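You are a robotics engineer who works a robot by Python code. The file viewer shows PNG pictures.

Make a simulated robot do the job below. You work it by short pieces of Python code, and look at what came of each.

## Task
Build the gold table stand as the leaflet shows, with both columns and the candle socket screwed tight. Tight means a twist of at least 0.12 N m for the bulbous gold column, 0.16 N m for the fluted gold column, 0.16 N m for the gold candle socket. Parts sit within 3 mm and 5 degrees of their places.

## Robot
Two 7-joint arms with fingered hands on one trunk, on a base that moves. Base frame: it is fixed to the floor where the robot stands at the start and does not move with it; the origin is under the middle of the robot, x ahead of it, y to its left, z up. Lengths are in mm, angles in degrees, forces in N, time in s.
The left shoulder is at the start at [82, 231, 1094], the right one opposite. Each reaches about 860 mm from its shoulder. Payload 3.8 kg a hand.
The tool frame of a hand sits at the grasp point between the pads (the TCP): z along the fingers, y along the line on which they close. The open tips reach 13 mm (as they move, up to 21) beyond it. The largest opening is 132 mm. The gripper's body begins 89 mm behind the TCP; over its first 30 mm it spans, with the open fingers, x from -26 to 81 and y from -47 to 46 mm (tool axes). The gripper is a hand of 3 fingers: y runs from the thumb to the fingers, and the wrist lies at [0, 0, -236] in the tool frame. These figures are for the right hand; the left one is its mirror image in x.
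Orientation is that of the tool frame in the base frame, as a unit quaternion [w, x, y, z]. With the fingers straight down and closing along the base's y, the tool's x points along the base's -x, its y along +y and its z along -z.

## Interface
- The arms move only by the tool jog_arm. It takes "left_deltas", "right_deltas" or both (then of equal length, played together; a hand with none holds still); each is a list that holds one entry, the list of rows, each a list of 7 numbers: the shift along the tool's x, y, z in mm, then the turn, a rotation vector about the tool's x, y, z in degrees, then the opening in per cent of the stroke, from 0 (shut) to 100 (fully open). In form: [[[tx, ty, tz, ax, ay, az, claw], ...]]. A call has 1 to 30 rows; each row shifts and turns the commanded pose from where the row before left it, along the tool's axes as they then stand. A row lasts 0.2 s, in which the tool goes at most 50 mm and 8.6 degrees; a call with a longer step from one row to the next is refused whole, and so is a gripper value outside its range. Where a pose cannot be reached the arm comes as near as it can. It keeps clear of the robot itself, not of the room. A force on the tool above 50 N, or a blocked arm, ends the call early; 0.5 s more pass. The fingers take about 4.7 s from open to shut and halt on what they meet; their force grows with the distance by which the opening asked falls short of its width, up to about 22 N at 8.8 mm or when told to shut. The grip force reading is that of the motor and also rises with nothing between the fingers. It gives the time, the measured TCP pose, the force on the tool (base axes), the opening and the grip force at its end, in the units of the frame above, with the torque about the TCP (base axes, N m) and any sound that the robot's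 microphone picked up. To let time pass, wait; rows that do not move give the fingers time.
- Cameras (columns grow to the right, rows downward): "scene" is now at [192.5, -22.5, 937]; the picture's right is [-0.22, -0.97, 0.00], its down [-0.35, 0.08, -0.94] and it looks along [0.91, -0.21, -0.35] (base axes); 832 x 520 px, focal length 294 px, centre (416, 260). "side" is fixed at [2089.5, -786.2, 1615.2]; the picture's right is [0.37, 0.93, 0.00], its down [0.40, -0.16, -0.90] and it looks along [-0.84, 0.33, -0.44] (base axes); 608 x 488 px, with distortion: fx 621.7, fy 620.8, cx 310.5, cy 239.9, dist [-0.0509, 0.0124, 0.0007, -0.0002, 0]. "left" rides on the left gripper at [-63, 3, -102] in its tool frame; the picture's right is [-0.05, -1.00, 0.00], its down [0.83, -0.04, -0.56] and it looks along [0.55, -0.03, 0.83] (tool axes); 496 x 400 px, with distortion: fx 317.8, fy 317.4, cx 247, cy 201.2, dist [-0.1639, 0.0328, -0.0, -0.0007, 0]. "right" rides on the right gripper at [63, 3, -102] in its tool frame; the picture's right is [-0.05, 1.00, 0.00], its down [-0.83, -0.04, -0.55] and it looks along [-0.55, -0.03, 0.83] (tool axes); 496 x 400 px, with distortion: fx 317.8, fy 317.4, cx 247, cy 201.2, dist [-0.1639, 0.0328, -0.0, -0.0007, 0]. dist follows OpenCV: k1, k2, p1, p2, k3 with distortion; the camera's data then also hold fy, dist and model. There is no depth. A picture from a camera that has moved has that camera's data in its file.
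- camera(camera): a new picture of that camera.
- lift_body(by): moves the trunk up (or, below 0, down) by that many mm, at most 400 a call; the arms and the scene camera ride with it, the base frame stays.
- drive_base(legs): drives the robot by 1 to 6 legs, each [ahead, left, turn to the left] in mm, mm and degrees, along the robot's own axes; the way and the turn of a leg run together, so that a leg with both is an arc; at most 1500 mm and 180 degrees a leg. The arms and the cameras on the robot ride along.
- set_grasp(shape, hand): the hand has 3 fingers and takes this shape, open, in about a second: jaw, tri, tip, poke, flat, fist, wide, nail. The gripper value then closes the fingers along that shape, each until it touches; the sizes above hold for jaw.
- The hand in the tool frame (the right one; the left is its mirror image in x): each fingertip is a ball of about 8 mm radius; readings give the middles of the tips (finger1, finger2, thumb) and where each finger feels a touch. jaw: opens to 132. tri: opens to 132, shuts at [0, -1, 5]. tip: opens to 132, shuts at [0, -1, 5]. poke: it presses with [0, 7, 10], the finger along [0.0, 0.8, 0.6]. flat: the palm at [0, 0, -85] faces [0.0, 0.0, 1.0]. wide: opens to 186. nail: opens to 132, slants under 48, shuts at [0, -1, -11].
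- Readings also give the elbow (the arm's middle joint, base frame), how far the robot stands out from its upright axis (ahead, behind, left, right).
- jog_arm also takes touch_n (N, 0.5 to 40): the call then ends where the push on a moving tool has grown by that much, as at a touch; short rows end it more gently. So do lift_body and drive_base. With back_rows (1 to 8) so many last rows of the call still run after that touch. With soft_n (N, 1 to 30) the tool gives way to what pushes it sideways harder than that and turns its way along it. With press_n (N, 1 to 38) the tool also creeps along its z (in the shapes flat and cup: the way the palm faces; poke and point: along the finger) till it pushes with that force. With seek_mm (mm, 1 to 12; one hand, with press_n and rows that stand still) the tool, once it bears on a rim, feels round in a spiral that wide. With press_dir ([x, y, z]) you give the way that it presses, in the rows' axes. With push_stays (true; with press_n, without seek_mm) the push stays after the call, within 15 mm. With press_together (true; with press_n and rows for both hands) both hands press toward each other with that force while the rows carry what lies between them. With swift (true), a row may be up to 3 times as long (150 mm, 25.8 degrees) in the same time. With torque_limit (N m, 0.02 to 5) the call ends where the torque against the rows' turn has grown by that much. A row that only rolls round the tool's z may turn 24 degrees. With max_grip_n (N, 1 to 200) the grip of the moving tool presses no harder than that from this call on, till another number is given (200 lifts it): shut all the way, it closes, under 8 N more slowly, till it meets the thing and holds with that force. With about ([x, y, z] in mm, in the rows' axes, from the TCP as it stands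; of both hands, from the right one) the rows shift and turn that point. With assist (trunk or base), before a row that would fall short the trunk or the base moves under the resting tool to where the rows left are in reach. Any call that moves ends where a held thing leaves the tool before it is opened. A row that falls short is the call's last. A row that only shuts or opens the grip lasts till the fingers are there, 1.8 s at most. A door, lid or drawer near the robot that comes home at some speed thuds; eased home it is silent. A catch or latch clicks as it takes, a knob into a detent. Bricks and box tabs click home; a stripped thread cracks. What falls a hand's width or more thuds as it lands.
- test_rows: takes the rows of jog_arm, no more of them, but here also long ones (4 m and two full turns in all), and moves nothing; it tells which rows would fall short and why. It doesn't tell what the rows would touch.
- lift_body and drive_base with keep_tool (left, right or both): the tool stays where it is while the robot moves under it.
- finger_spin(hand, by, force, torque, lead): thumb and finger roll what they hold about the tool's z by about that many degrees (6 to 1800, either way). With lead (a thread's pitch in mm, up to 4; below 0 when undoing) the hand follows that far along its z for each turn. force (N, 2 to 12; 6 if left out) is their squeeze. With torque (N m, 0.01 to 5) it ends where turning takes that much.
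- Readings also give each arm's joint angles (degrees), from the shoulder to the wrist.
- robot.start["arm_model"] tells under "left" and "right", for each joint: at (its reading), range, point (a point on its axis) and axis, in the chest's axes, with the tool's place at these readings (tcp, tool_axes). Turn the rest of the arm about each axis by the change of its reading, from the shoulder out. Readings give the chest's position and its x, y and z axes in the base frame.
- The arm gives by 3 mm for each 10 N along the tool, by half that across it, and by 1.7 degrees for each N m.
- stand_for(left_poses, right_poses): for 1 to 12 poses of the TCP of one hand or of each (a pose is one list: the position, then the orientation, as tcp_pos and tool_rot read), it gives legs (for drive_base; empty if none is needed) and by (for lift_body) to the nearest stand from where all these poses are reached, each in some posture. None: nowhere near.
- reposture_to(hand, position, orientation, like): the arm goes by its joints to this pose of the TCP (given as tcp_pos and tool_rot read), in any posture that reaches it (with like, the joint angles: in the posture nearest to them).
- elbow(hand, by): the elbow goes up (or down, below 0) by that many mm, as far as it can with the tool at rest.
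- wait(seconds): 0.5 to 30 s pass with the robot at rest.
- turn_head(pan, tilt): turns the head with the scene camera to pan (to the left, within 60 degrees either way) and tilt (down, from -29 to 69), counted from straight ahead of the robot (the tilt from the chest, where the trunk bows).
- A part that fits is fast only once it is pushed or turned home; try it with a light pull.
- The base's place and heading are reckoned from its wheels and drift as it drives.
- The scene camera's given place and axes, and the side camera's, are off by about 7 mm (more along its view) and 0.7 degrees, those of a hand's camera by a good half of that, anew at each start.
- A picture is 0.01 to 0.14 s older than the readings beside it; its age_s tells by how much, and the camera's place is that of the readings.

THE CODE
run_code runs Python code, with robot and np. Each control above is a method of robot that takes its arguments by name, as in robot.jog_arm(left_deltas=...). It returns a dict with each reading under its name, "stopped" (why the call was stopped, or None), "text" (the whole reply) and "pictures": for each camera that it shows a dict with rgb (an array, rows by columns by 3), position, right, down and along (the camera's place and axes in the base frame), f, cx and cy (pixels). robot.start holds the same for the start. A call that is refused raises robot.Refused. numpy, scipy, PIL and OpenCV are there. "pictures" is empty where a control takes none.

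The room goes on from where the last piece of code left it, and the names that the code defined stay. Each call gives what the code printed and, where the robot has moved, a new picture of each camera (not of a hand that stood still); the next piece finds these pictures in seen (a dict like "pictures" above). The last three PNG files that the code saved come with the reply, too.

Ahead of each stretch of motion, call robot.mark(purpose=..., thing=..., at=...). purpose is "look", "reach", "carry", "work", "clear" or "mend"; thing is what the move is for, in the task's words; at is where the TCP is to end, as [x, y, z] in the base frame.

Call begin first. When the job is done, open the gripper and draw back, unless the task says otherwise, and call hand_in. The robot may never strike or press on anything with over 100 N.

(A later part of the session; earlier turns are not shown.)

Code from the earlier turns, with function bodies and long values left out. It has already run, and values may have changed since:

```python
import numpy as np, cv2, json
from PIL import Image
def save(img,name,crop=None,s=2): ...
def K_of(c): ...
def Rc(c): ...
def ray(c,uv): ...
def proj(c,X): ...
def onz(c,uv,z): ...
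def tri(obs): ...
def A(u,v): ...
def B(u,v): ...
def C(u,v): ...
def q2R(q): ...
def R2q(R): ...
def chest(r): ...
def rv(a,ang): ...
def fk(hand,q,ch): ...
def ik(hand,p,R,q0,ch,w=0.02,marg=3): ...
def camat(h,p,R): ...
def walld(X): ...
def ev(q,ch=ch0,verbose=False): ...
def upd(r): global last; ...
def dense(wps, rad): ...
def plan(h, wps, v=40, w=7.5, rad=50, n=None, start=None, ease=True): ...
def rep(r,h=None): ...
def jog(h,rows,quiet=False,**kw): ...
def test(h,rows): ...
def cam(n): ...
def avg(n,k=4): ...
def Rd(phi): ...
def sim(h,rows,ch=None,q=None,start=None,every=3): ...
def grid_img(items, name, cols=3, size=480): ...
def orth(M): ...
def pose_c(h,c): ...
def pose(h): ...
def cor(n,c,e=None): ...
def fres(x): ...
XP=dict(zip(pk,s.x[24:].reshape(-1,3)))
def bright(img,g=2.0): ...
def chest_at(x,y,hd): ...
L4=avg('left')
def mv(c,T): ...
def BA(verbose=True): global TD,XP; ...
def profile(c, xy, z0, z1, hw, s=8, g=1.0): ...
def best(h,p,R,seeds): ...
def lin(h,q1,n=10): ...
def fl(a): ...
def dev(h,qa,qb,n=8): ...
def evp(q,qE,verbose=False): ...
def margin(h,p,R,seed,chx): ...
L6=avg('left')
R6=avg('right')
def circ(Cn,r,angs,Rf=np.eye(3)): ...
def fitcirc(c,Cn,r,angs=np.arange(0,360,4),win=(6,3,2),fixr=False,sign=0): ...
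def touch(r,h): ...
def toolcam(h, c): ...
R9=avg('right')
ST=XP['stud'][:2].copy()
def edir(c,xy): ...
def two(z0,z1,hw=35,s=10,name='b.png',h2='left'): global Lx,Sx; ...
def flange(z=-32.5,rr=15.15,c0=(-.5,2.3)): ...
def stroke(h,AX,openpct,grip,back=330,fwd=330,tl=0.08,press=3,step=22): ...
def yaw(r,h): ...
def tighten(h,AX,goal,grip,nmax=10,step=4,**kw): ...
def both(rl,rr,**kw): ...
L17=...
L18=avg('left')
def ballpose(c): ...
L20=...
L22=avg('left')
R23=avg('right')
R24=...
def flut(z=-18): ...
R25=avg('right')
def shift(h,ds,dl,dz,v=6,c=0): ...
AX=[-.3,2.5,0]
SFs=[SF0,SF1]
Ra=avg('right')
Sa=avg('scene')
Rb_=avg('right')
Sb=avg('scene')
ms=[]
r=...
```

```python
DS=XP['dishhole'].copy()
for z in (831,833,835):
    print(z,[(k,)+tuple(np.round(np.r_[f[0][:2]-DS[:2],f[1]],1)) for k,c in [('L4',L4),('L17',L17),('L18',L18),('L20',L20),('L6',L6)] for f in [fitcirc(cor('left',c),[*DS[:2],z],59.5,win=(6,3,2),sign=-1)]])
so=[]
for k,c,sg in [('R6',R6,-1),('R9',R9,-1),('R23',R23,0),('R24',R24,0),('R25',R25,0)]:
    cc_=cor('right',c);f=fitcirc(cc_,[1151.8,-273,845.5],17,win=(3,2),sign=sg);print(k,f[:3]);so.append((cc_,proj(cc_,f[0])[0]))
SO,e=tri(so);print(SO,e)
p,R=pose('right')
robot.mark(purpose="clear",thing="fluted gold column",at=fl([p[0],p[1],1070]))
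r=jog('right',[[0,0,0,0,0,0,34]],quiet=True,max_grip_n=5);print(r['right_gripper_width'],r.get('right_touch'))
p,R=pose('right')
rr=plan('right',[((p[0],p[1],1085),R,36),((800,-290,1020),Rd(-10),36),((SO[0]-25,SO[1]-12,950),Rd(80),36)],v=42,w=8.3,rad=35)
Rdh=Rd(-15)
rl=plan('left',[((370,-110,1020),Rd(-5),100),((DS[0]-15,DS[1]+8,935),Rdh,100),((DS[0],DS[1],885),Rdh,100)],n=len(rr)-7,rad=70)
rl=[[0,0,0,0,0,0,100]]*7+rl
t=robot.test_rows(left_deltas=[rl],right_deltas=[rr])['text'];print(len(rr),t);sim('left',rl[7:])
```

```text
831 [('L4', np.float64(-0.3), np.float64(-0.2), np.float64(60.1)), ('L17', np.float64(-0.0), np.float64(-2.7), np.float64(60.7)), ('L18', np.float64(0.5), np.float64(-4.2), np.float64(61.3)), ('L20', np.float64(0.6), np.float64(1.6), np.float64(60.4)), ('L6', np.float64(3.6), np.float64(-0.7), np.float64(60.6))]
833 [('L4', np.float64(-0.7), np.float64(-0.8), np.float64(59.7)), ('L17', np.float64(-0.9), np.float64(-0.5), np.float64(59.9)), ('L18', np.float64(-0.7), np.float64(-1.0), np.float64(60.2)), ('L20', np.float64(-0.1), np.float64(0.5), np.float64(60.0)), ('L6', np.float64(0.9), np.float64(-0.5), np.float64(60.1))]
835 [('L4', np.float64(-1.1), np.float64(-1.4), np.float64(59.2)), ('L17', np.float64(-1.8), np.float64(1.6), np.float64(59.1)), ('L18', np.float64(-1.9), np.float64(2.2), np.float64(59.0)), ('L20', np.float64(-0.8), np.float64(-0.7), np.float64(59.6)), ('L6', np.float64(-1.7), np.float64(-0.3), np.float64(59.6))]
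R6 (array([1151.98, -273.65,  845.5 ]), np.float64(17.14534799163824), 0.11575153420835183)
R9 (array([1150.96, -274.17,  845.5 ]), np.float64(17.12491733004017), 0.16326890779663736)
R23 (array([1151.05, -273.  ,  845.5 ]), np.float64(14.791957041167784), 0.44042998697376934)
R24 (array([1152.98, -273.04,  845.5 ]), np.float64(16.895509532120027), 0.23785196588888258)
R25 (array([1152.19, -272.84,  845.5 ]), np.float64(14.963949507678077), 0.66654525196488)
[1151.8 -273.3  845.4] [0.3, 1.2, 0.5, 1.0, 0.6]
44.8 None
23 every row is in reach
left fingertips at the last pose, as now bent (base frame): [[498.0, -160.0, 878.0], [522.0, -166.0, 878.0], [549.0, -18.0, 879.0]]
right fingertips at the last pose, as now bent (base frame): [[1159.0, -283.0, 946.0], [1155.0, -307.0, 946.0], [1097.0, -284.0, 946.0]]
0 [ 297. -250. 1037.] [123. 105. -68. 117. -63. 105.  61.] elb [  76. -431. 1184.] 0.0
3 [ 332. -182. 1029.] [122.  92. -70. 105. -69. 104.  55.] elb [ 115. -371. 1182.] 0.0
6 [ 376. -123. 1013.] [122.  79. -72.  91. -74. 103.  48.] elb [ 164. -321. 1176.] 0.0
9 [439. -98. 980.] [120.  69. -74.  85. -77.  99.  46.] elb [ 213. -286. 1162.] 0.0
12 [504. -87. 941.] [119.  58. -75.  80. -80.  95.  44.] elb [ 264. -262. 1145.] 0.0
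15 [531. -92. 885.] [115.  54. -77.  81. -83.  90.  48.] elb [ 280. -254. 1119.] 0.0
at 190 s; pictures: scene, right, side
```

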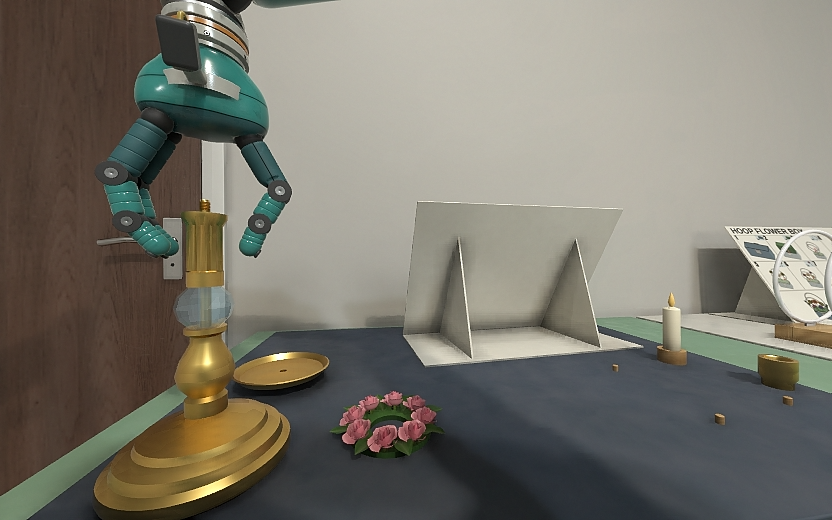

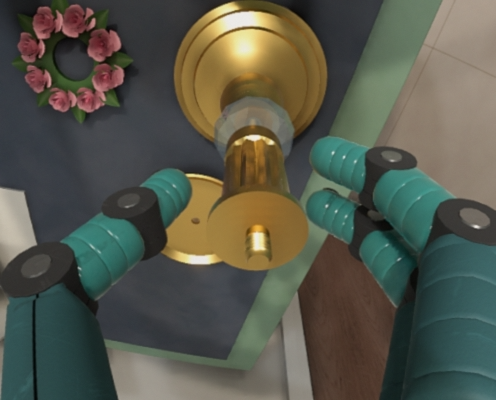

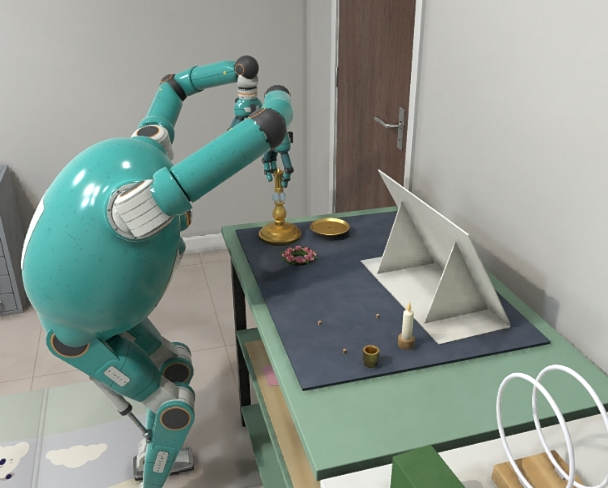

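```python
DS=np.array([530.3,-92.7,827]);Rso=Rd(60)
rr=plan('right',[((p[0],p[1],1085),R,36),((800,-290,1020),Rd(-15),36),((SO[0]-20,SO[1]-8,945),Rso,36),((SO[0]-2,SO[1]+1,895),Rso,36)],v=42,w=8.3,rad=35)
rl=plan('left',[((370,-110,1020),Rd(-5),100),((DS[0]-15,DS[1]+8,935),Rdh,100),((DS[0],DS[1],880),Rdh,100)],n=len(rr)-7,rad=70)
rl=[[0,0,0,0,0,0,100]]*7+rl
t=robot.test_rows(left_deltas=[rl],right_deltas=[rr])['text'];print(len(rr),t)
if t.startswith('every row'):
    robot.mark(purpose="reach",thing="gold dish",at=fl([DS[0],DS[1],836]))
    r=both(rl,rr)
    L26=avg('left');S26=avg('scene');p,R=pose_c('left',L26)
    f=fitcirc(cor('left',L26),[*DS[:2],833],60,win=(10,4,2),sign=-1);print(f[:3],R.T@(f[0]-p),p,R[:,2].tolist())
    grid_img([(L26['rgb'],(248,150),170,'',list(f[3]))],'a.png',1,900)
    Image.fromarray(profile(cor('scene',S26),DS,800,940,90,s=7,g=1.3)).save('b.png')
```

```text
22 every row is in reach
left fingertips at the last pose, as now bent (base frame): [[498.0, -161.0, 873.0], [521.0, -167.0, 873.0], [549.0, -19.0, 874.0]]
right fingertips at the last pose, as now bent (base frame): [[1183.0, -282.0, 892.0], [1170.0, -303.0, 892.0], [1124.0, -261.0, 893.0]]
t 194.4 stopped: None
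  left tcp [528.6, -94.8, 878.9] F [-0.7, 0.4, 0.3] M [0.0, 0.01, 0.0] w 131.9 g 0.1 
   q [113.5, 54.1, -76.3, 81.3, -84.2, 89.9, 48.2] elbow [278.4, -251.7, 1114.1]
  right tcp [1150.0, -277.2, 896.4] F [0.7, -0.8, -1.1] M [0.0, 0.01, 0.0] w 48.0 g 0.0 
   q [100.7, 94.5, -74.3, 80.8, -78.4, 87.9, -60.0] elbow [1118.4, -575.2, 1135.2]
(array([531.28, -90.53, 833.  ]), np.float64(59.52637050087276), 0.13793278191043956) [-0.56 -1.46 45.48] [531.64 -91.98 878.49] [-0.0039207551673581175, -0.00209793025187244, -0.9999901131349128]
at 194 s; pictures: scene, right, left, side, a.png, b.png
```

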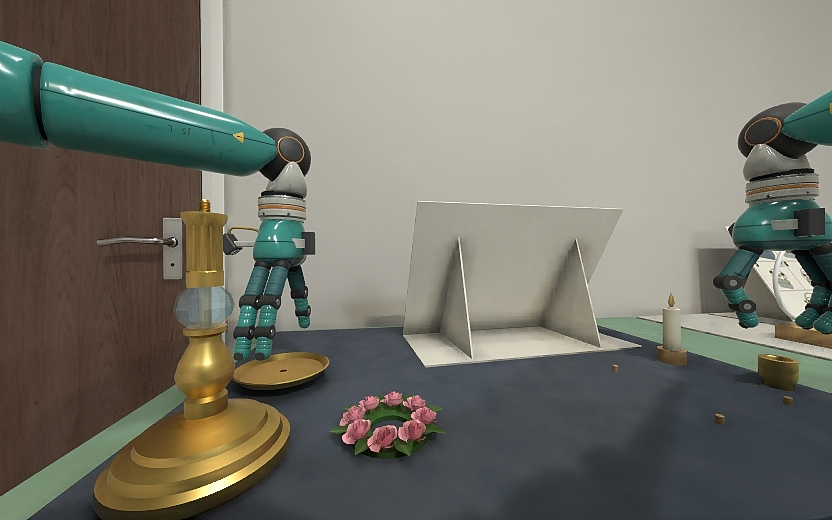

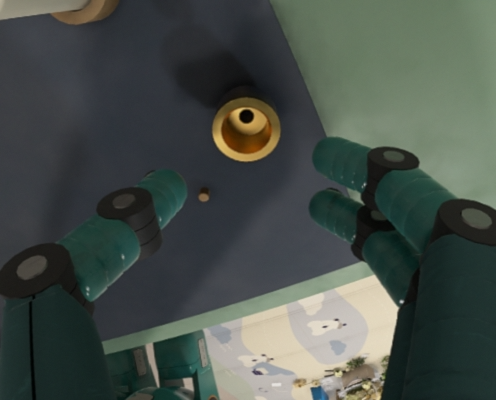

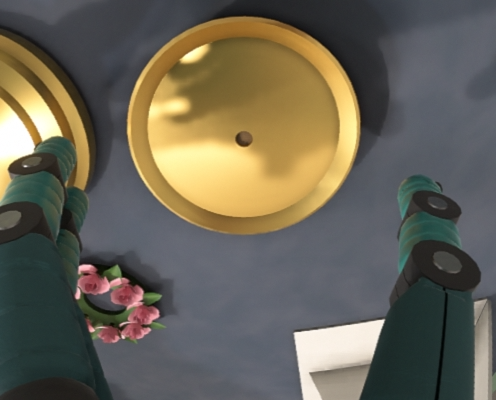

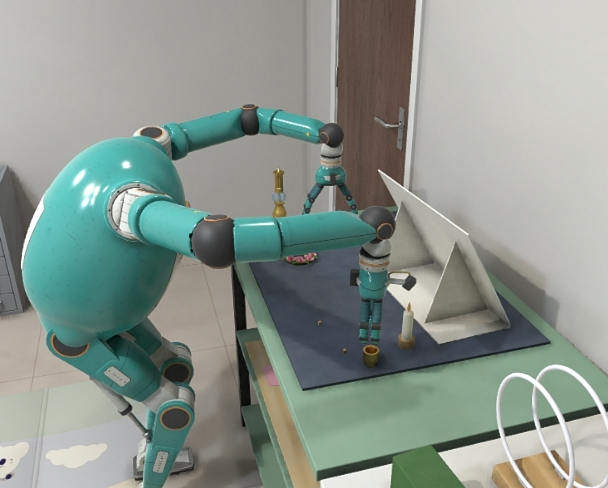

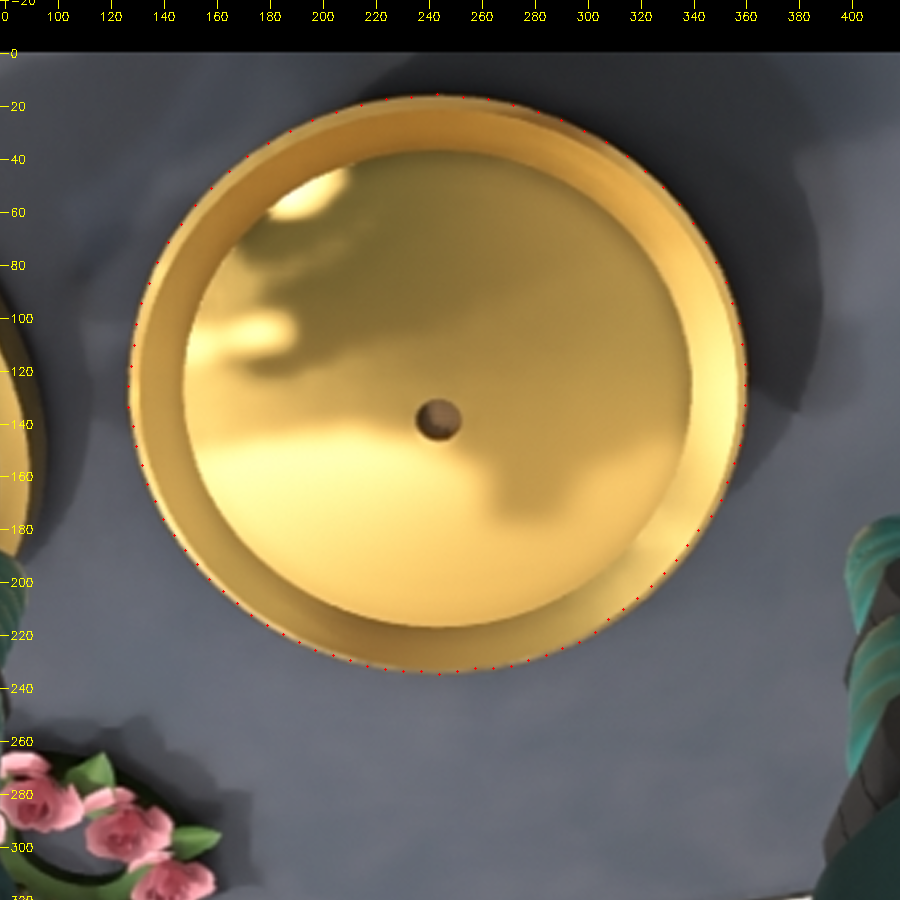

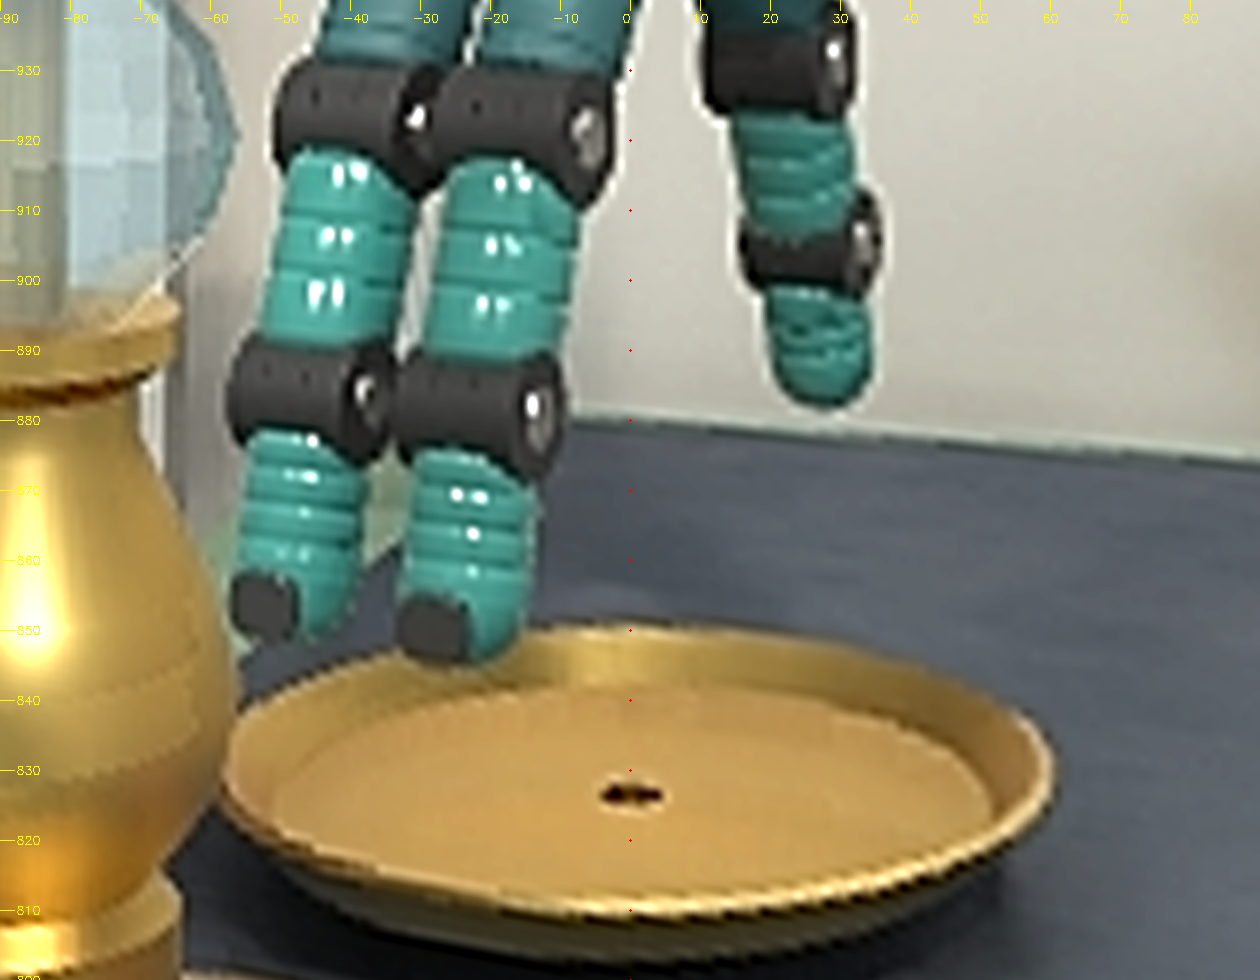

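```python
rows=plan('left',[(p+R@np.array([-.3,-1.3,43.4]),R,100)],v=10,start=(p,R))
r=jog('left',rows)
def dishpose(z=3.0,c=None):
    c=c or avg('left',2);tc=toolcam('left',c)
    f=fitcirc(tc,[0,0,z],60,win=(8,4,2));h=fitcirc(tc,[f[0][0],f[0][1],z+6],4.45,win=(6,3,2));return f[0].round(2),round(f[1],2),round(f[2],2),h[0].round(2),round(h[1],2)
d0=dishpose();print(d0)
if not r['stopped'] and np.linalg.norm(d0[0][:2])<2.5:
    r=jog('left',[[0,0,0,0,0,0,0]],max_grip_n=3.5);touch(r,'left');print(dishpose())
L27=avg('left');S27=avg('scene');save(L27['rgb'],'a.png',None,2.5)
Image.fromarray(profile(cor('scene',S27),DS,780,900,90,s=7,g=1.3)).save('b.png')
```

```text
t 195.9 stopped: None
  left tcp [528.1, -91.1, 836.7] F [0.2, -0.1, 0.3] M [0.02, -0.01, 0.02] w 131.9 g 0.0 
   q [109.6, 53.0, -77.5, 81.0, -86.8, 86.1, 48.0] elbow [277.9, -252.8, 1091.7]
(array([0.17, 0.26, 3.  ]), np.float64(59.36), 0.34, array([0.36, 0.24, 9.  ]), np.float64(4.49))
t 197.8 stopped: None
  left tcp [528.1, -91.0, 837.0] F [0.1, -1.2, 1.1] M [0.01, 0.01, 0.0] w 112.6 g 3.4 
   q [109.6, 53.0, -77.5, 81.0, -86.8, 86.0, 48.1] elbow [277.9, -252.8, 1091.7]
{'left_mean force': [0.03, -0.12, 0.22], 'left_gripper_width': 112.6, 'left_grip_force': 3.4, 'left_shape': 'jaw', 'left_fingertips': [[-12.6, 62.8, 6.1], [12.4, 64.1, 5.7], [-0.1, -66.9, 3.4]], 'left_touch': [[-11.0, 56.4, 4.4], [8.7, 58.1, 4.4], [-0.9, -60.5, 6.1]], "left joints allow a turn about the tool's z of": [220.0, -120.0]} {}
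(array([-0.09, -1.61,  3.  ]), np.float64(59.46), 0.62, array([-0.06, -1.76,  9.  ]), np.float64(4.47))
at 198 s; pictures: scene, left, side, a.png, b.png
```

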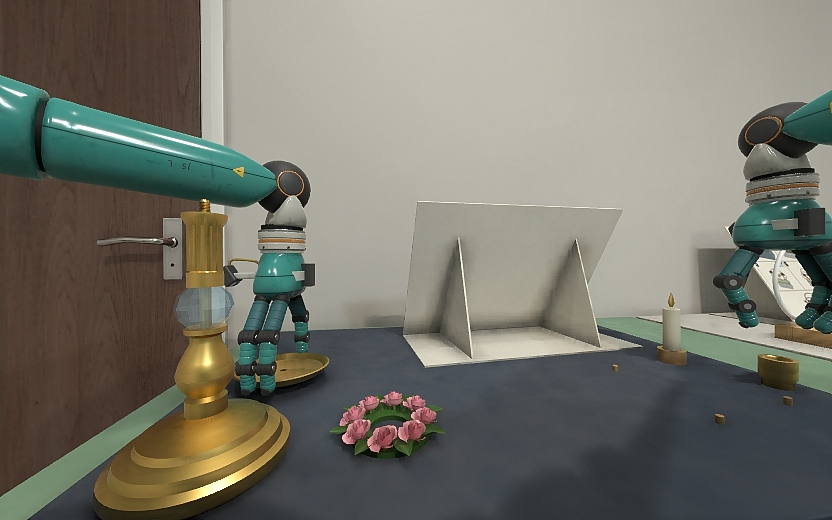

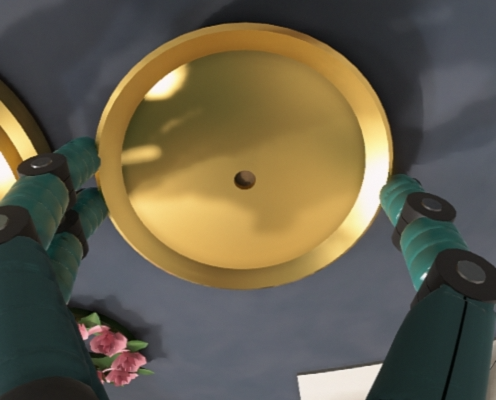

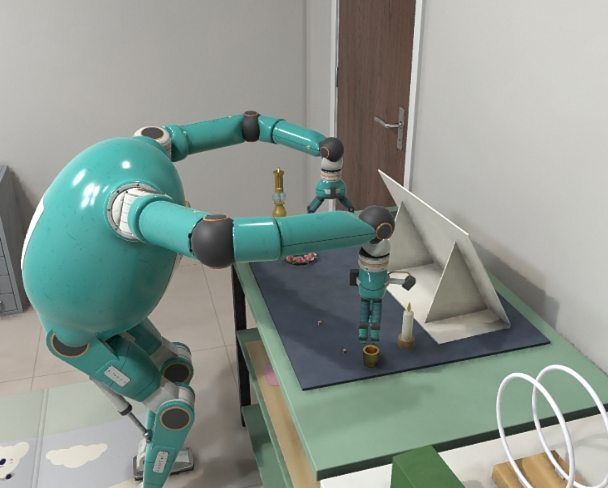

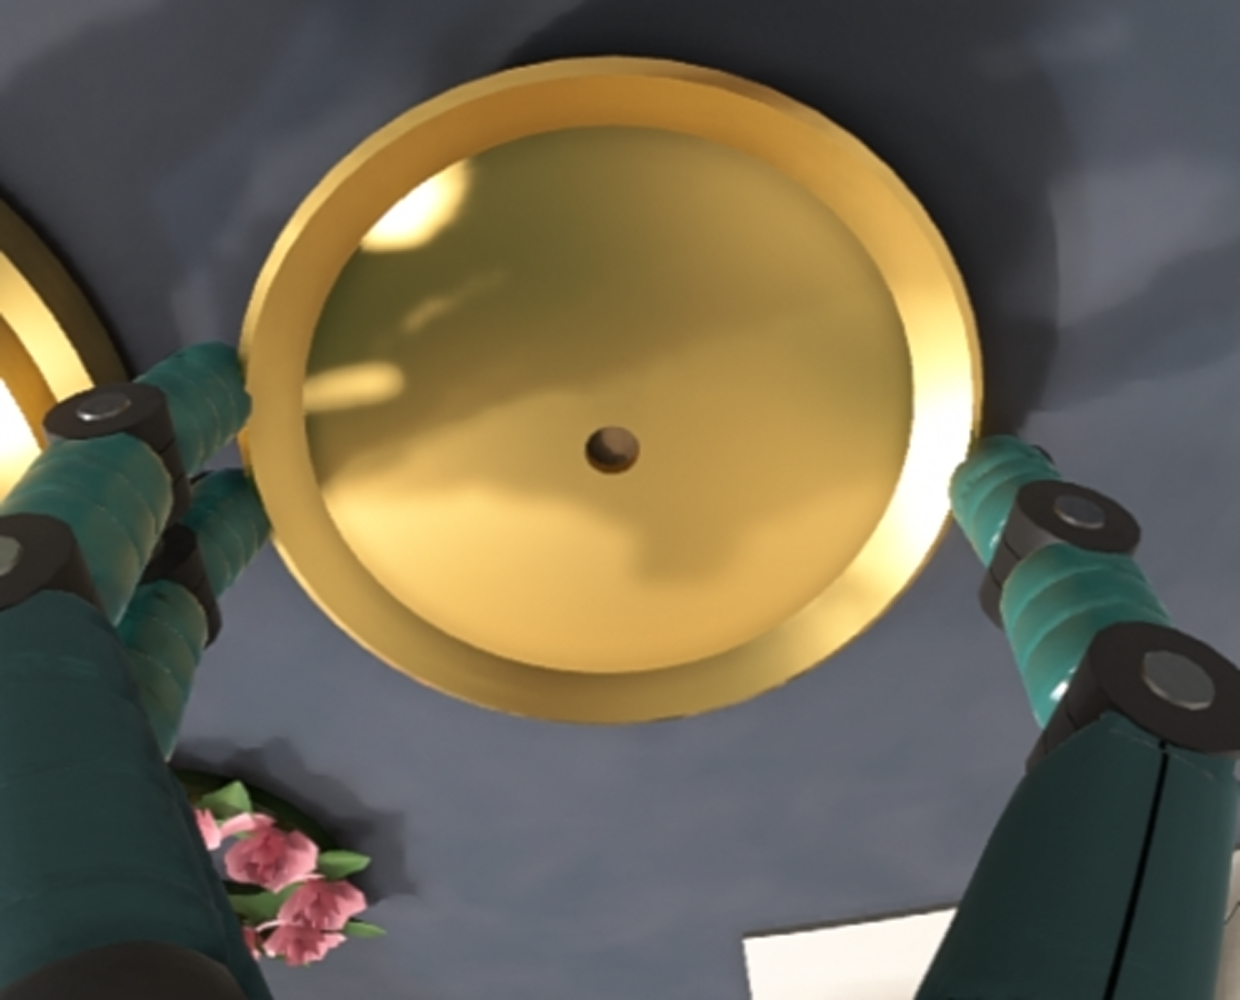

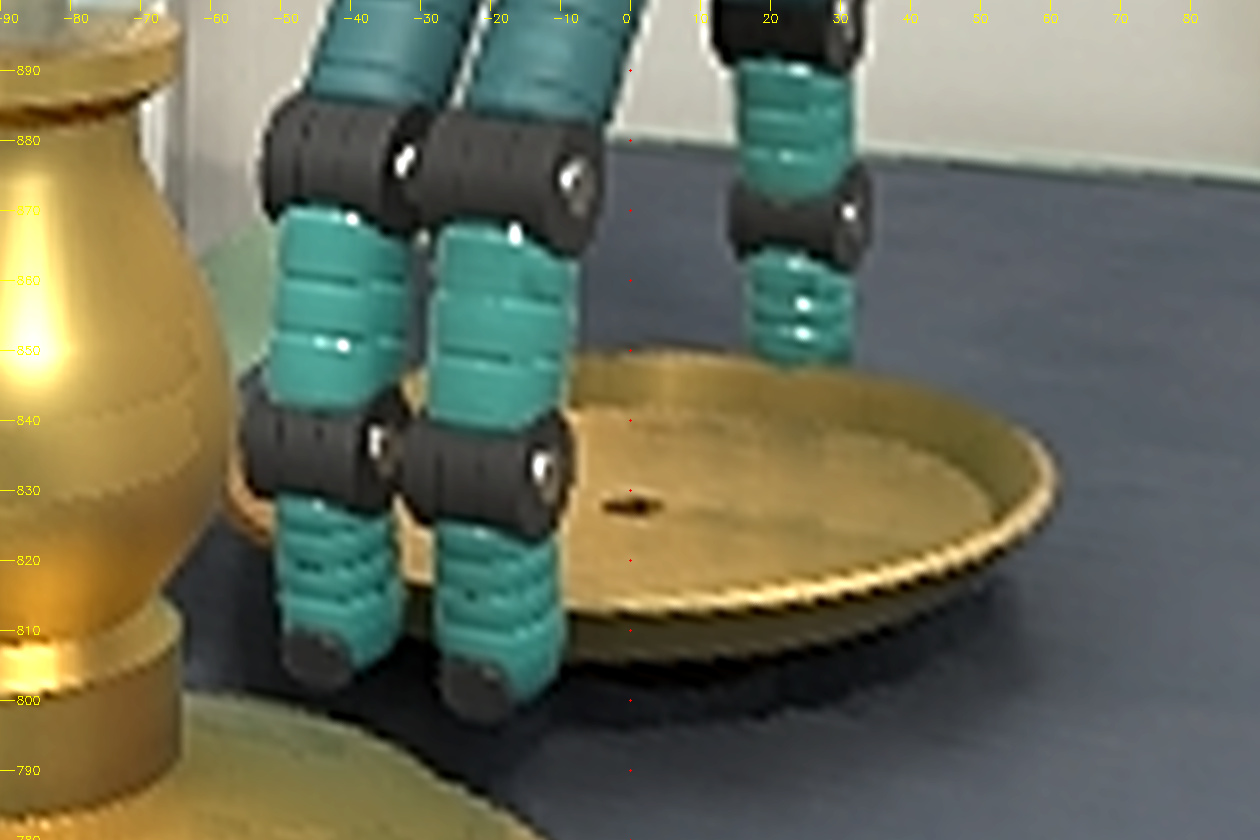

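```python
r=jog('left',[[0,0,0,0,0,0,94],[0,-.3,3.6,0,0,0,94],[0,0,0,0,0,0,0]],max_grip_n=3.5);touch(r,'left');d1=dishpose(-.5);print(d1)
L28=avg('left');S28=avg('scene');save(L28['rgb'],'a.png',None,2.5)
Image.fromarray(profile(cor('scene',S28),DS,780,900,90,s=7,g=1.3)).save('b.png')
```

```text
t 200.2 stopped: None
  left tcp [529.3, -91.0, 832.7] F [0.6, -0.7, 0.5] M [-0.04, 0.0, 0.01] w 111.7 g 3.7 
   q [109.3, 52.9, -77.6, 81.0, -87.1, 85.7, 48.1] elbow [279.8, -254.4, 1091.4]
{'left_gripper_width': 111.7, 'left_grip_force': 3.7, 'left_shape': 'jaw', 'left_fingertips': [[-12.3, 62.4, 6.5], [12.2, 62.4, 4.9], [-0.1, -66.9, 3.4]], 'left_touch': [[-10.1, 56.6, 1.5], [8.6, 58.6, 1.3], [-1.4, -59.5, 1.0]], "left joints allow a turn about the tool's z of": [220.0, -120.0]} {}
(array([-0.01, -1.71, -0.5 ]), np.float64(59.68), 0.46, array([ 0.  , -1.75,  5.5 ]), np.float64(4.49))
at 200 s; pictures: scene, left, side, a.png, b.png
```

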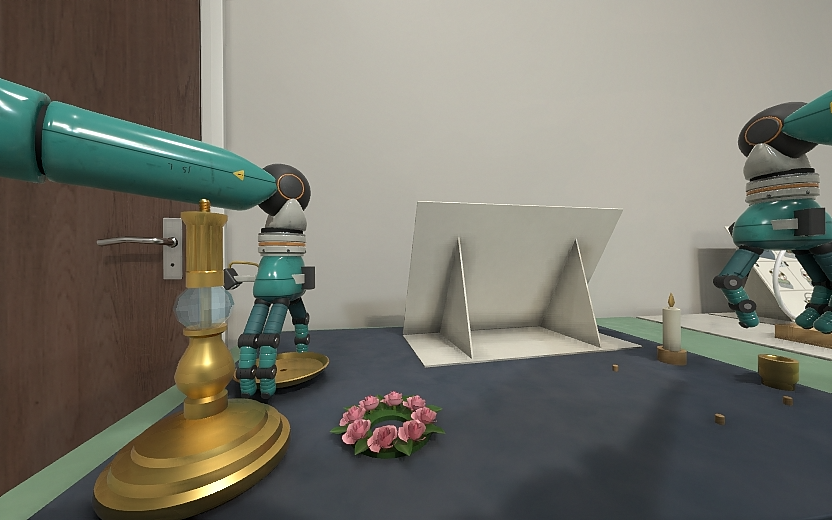

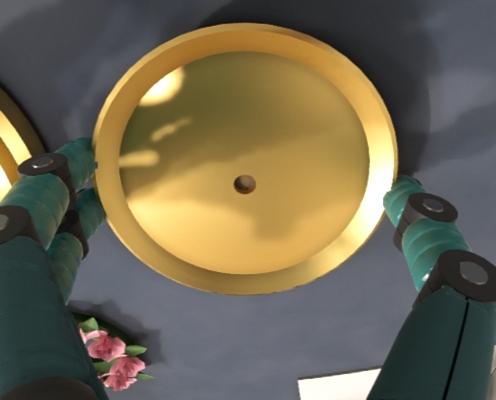

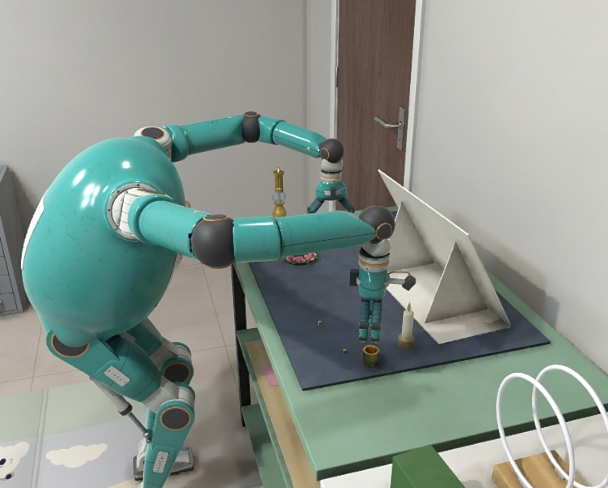

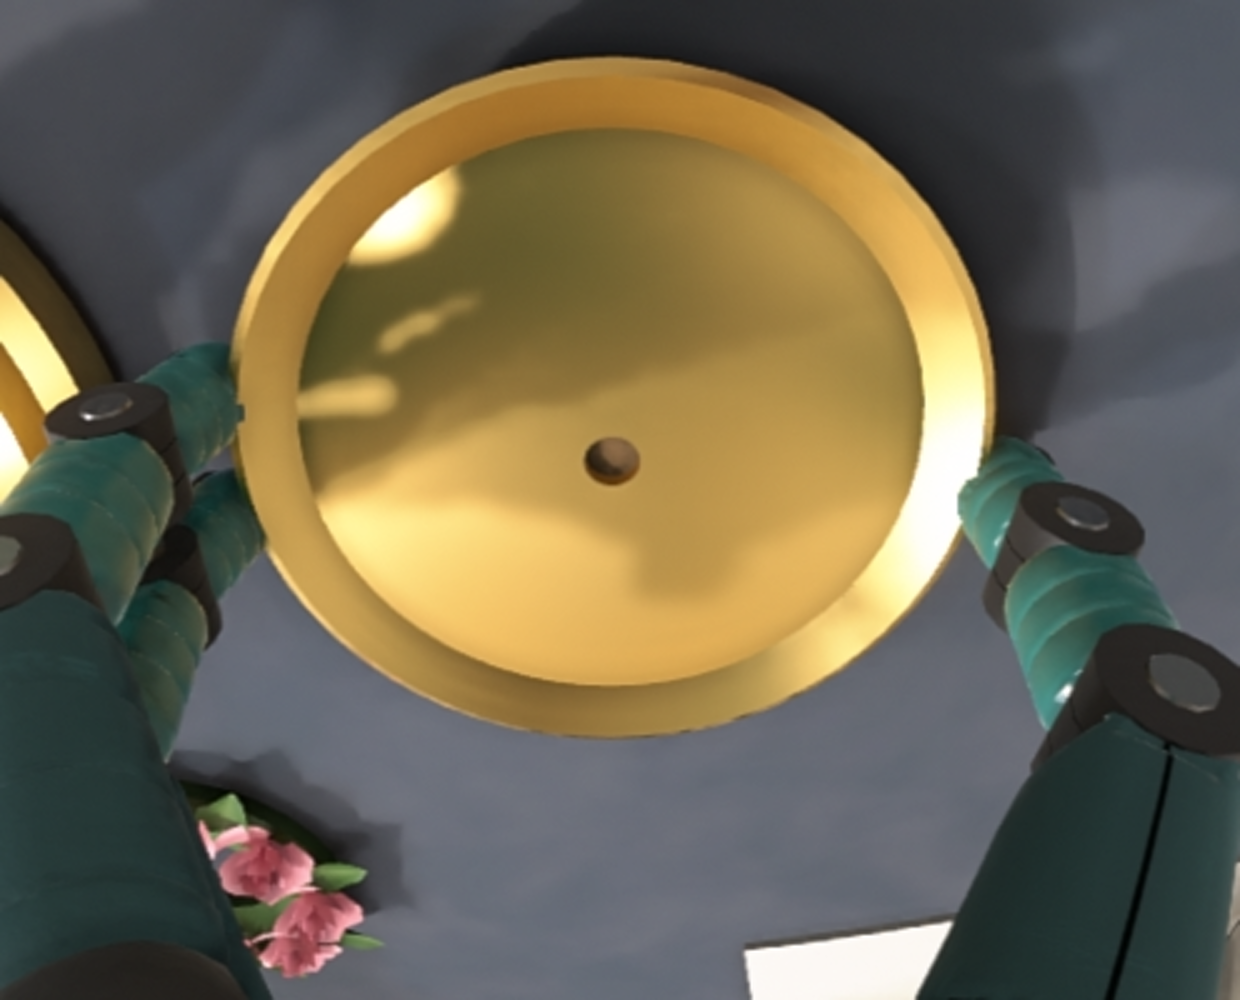

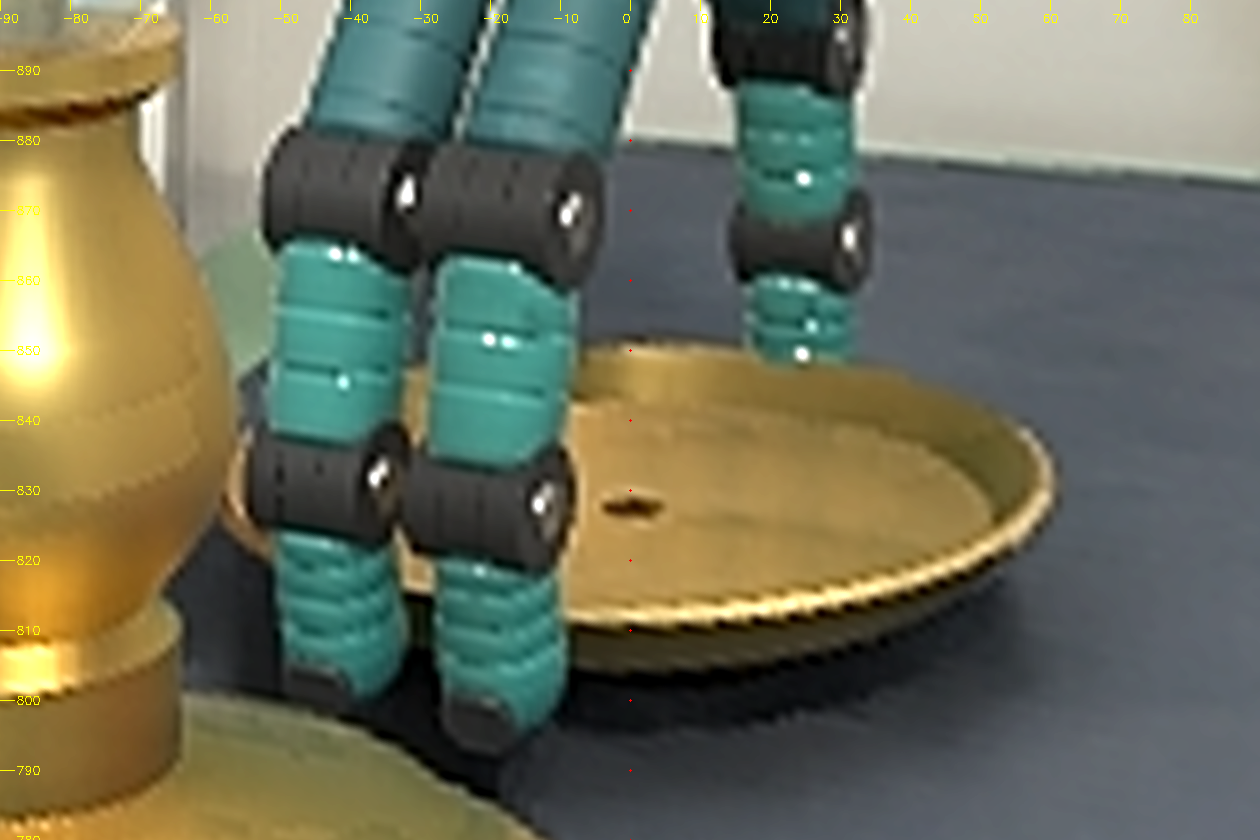

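```python
robot.mark(purpose="carry",thing="gold dish",at=fl([*ST,1024]))
r=jog('left',[[0,0,-d,0,0,0,0] for d in (3,7,12,12)]);touch(r,'left');d2=dishpose(-.5);print(d2)
if r['left_gripper_width']>108 and np.linalg.norm(d2[3]-d1[3])<1.2 and len(r.get('left_touch',[]))>=3:
    p,R=pose('left');Rt=Rd(-5);pt=np.r_[ST+[0,1],1050]-Rt@np.array([0,-1.7,0])
    rows=plan('left',[((p[0],p[1],1072),Rd(-12),0),((pt[0],pt[1]+8,1066),Rt,0),(pt,Rt,0)],v=26,rad=45,start=(p,R))
    t=robot.test_rows(left_deltas=[rows])['text'];print(len(rows),t)
    if t.startswith('every row'):
        r=jog('left',rows);touch(r,'left')
L29=avg('left');S29=avg('scene');print(dishpose(-.5,L29),pose_c('left',L29));save(L29['rgb'],'a.png',(205,145,285,225),10)
Image.fromarray(profile(cor('scene',S29),ST,990,1080,72,s=10,g=1.3)).save('b.png')
```

```text
t 201.4 stopped: None
  left tcp [528.7, -90.2, 865.3] F [0.4, 0.1, -0.4] M [0.03, -0.01, 0.0] w 111.3 g 3.9 
   q [112.0, 53.8, -76.2, 80.9, -85.2, 89.0, 47.9] elbow [277.1, -255.3, 1104.3]
{'left_gripper_width': 111.3, 'left_grip_force': 3.9, 'left_shape': 'jaw', 'left_fingertips': [[-12.3, 62.4, 6.5], [12.2, 62.4, 4.9], [-0.1, -66.9, 3.4]], 'left_touch': [[-12.2, 56.7, 2.0], [9.2, 58.0, 0.7], [-1.2, -59.9, 1.3]], "left joints allow a turn about the tool's z of": [220.0, -120.0]} {}
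(array([ 0.2 , -1.75, -0.5 ]), np.float64(59.8), 0.69, array([ 0.01, -1.73,  5.5 ]), np.float64(4.49))
15 every row is in reach
left fingertips at the last pose, as now bent (base frame): [[477.0, -302.0, 1044.0], [501.0, -306.0, 1045.0], [501.0, -175.0, 1046.0]]
t 204.9 stopped: None
  left tcp [495.2, -241.2, 1049.3] F [0.2, 0.0, -1.3] M [0.0, 0.02, 0.0] w 111.2 g 3.5 
   q [136.4, 71.4, -76.5, 109.3, -61.5, 99.1, 76.0] elbow [210.1, -311.3, 1225.0]
{'left_gripper_width': 111.2, 'left_grip_force': 3.5, 'left_shape': 'jaw', 'left_fingertips': [[-12.3, 62.4, 6.5], [12.2, 62.4, 4.9], [-0.1, -66.9, 3.4]], 'left_touch': [[-11.1, 56.5, 2.2], [9.9, 57.3, 1.0], [-1.6, -60.6, 0.9]], "left joints allow a turn about the tool's z of": [250.0, -100.0]} {}
(array([ 0.41, -1.86, -0.5 ]), np.float64(59.98), 0.81, array([ 0.01, -1.81,  5.5 ]), np.float64(4.49)) (array([ 495.45, -241.74, 1050.68]), array([[ 1.  , -0.09,  0.  ],
       [-0.09, -1.  , -0.  ],
       [ 0.  ,  0.  , -1.  ]]))
at 205 s; pictures: scene, left, side, a.png, b.png
```

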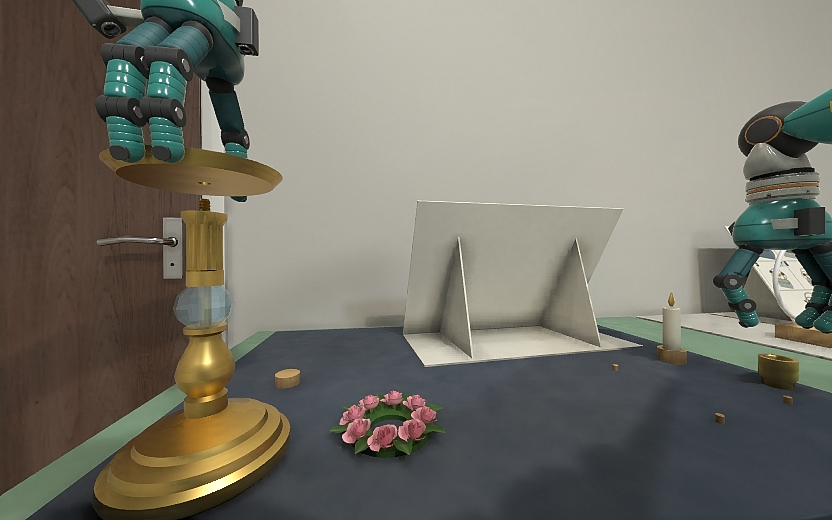

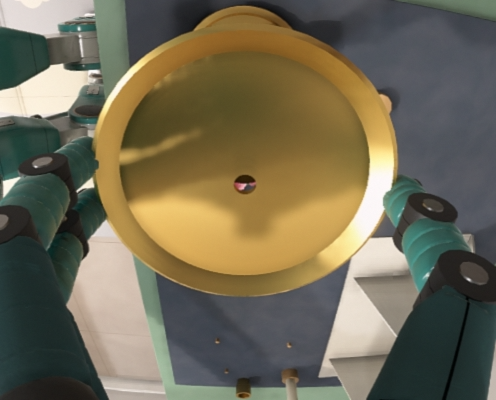

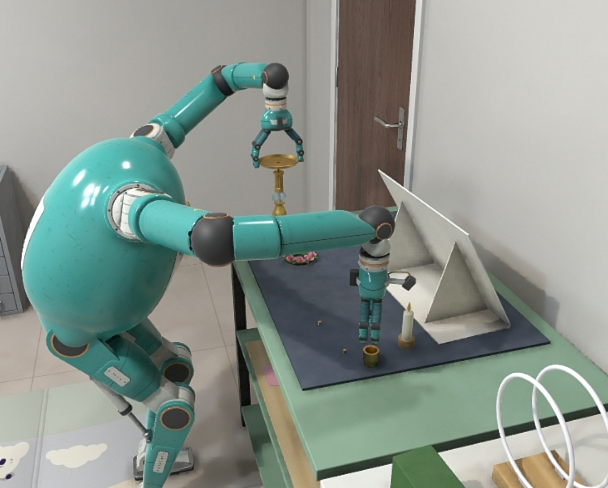

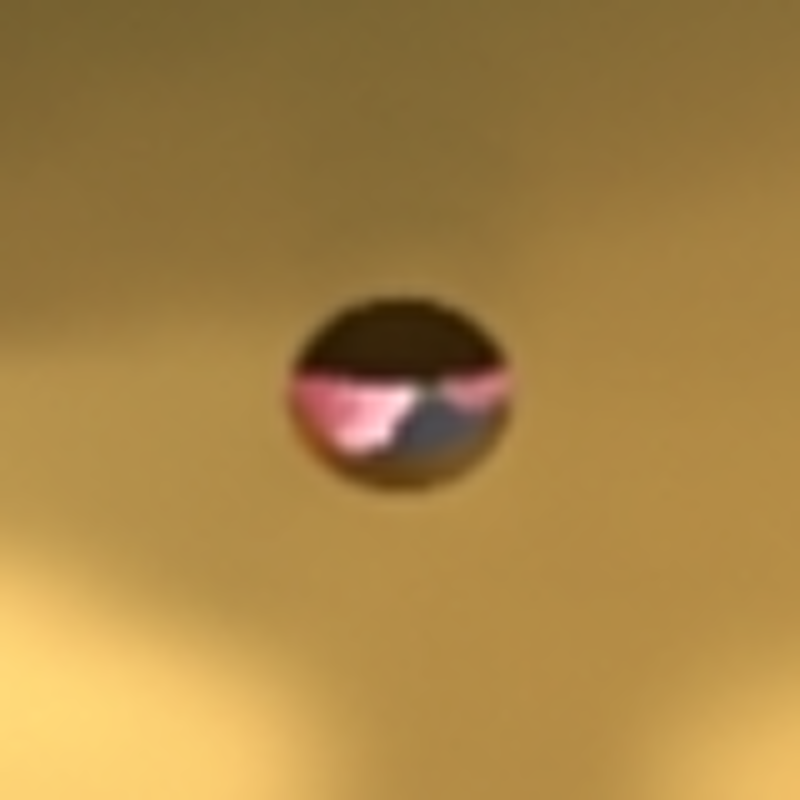

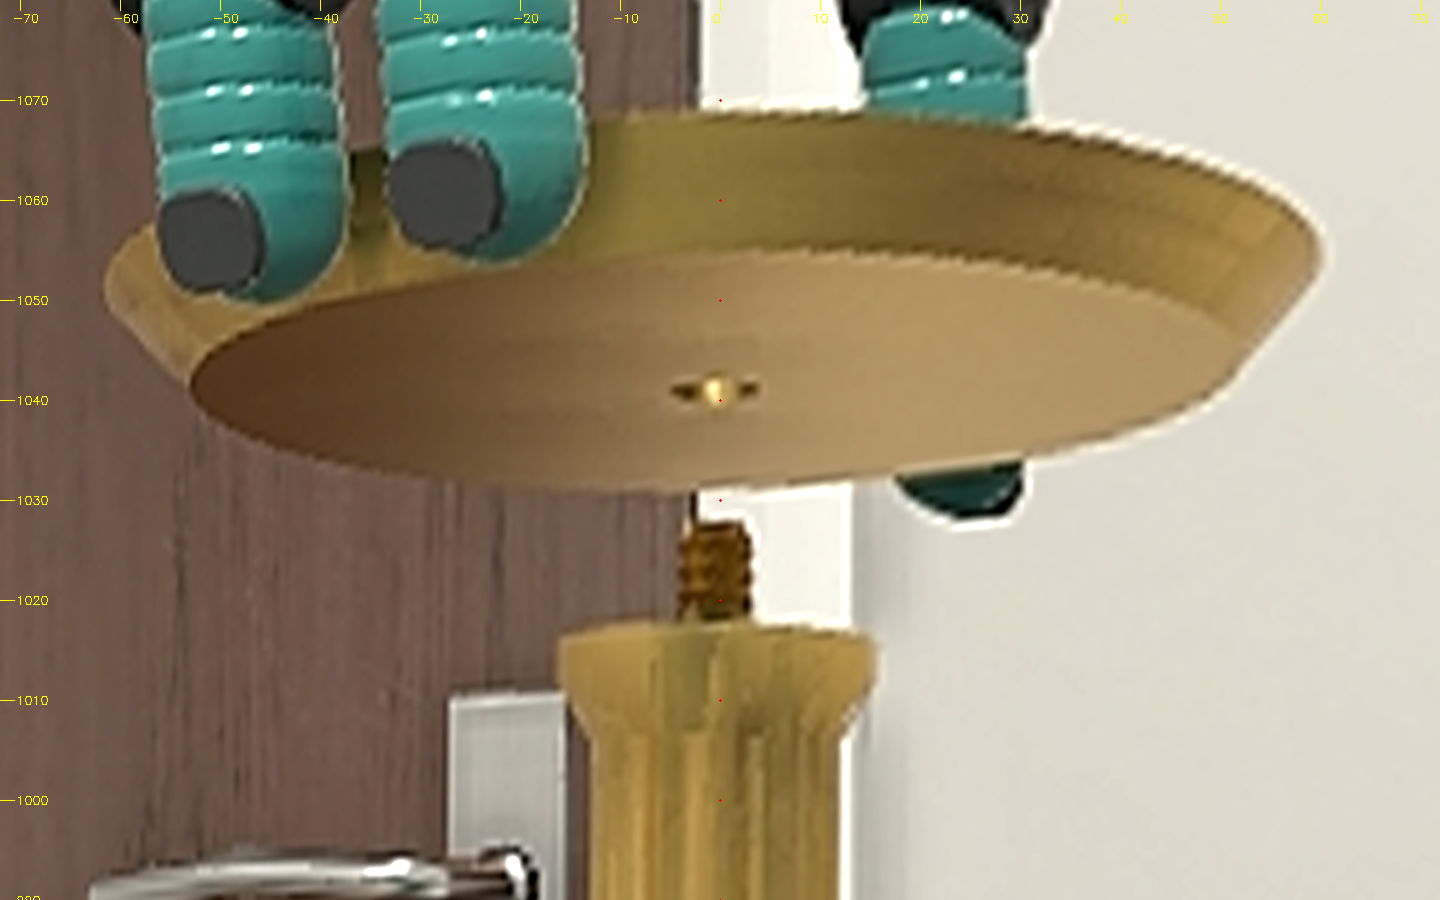

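```python
p,R=pose_c('left',L29);c=cor('left',L29)
bs=fitcirc(c,[*ST,818],64.8,angs=np.arange(175-55,175+55,3),fixr=True,win=(4,3,2),sign=-1);print(bs[:3])
hole=p+R@np.array([0,-1.8,7]);dy=(bs[0]-hole)[:2]@R[:2,1];print('dy',dy)
# same measure when the ball's hole was known to be on the stud
p2,R2_=pose_c('left',L22);b2=fitcirc(cor('left',L22),[*ST,818],64.8,angs=np.arange(185-55,185+55,3),fixr=True,win=(4,3,2),sign=-1);dy0=(b2[0]-(p2+R2_@np.array([0,.45,21])))[:2]@R2_[:2,1];print('ref',dy0)
d=float(np.clip(dy-dy0,-2.5,2.5))
r=jog('left',[[0,d*.3,3,0,0,0,0],[0,d*.45,5,0,0,0,0],[0,d*.25,3,0,0,0,0]])
L30=avg('left');S30=avg('scene');save((255*(L30['rgb']/255.)**.6).astype(np.uint8),'a.png',(225,165,265,205),20)
Image.fromarray(profile(cor('scene',S30),ST,1005,1055,30,s=16,g=1.3)).save('b.png')
```

```text
(array([ 496.92, -240.32,  818.  ]), 64.8, 0.23440945142589342)
dy 0.2402293925760601
ref -0.11000668371389295
t 205.7 stopped: None
  left tcp [494.5, -242.0, 1037.7] F [-0.5, -0.4, -1.0] M [0.02, 0.0, 0.0] w 111.2 g 3.8 
   q [136.4, 71.7, -78.4, 110.5, -61.9, 97.1, 75.9] elbow [207.1, -312.1, 1224.9]
at 206 s; pictures: scene, left, side, a.png, b.png
```

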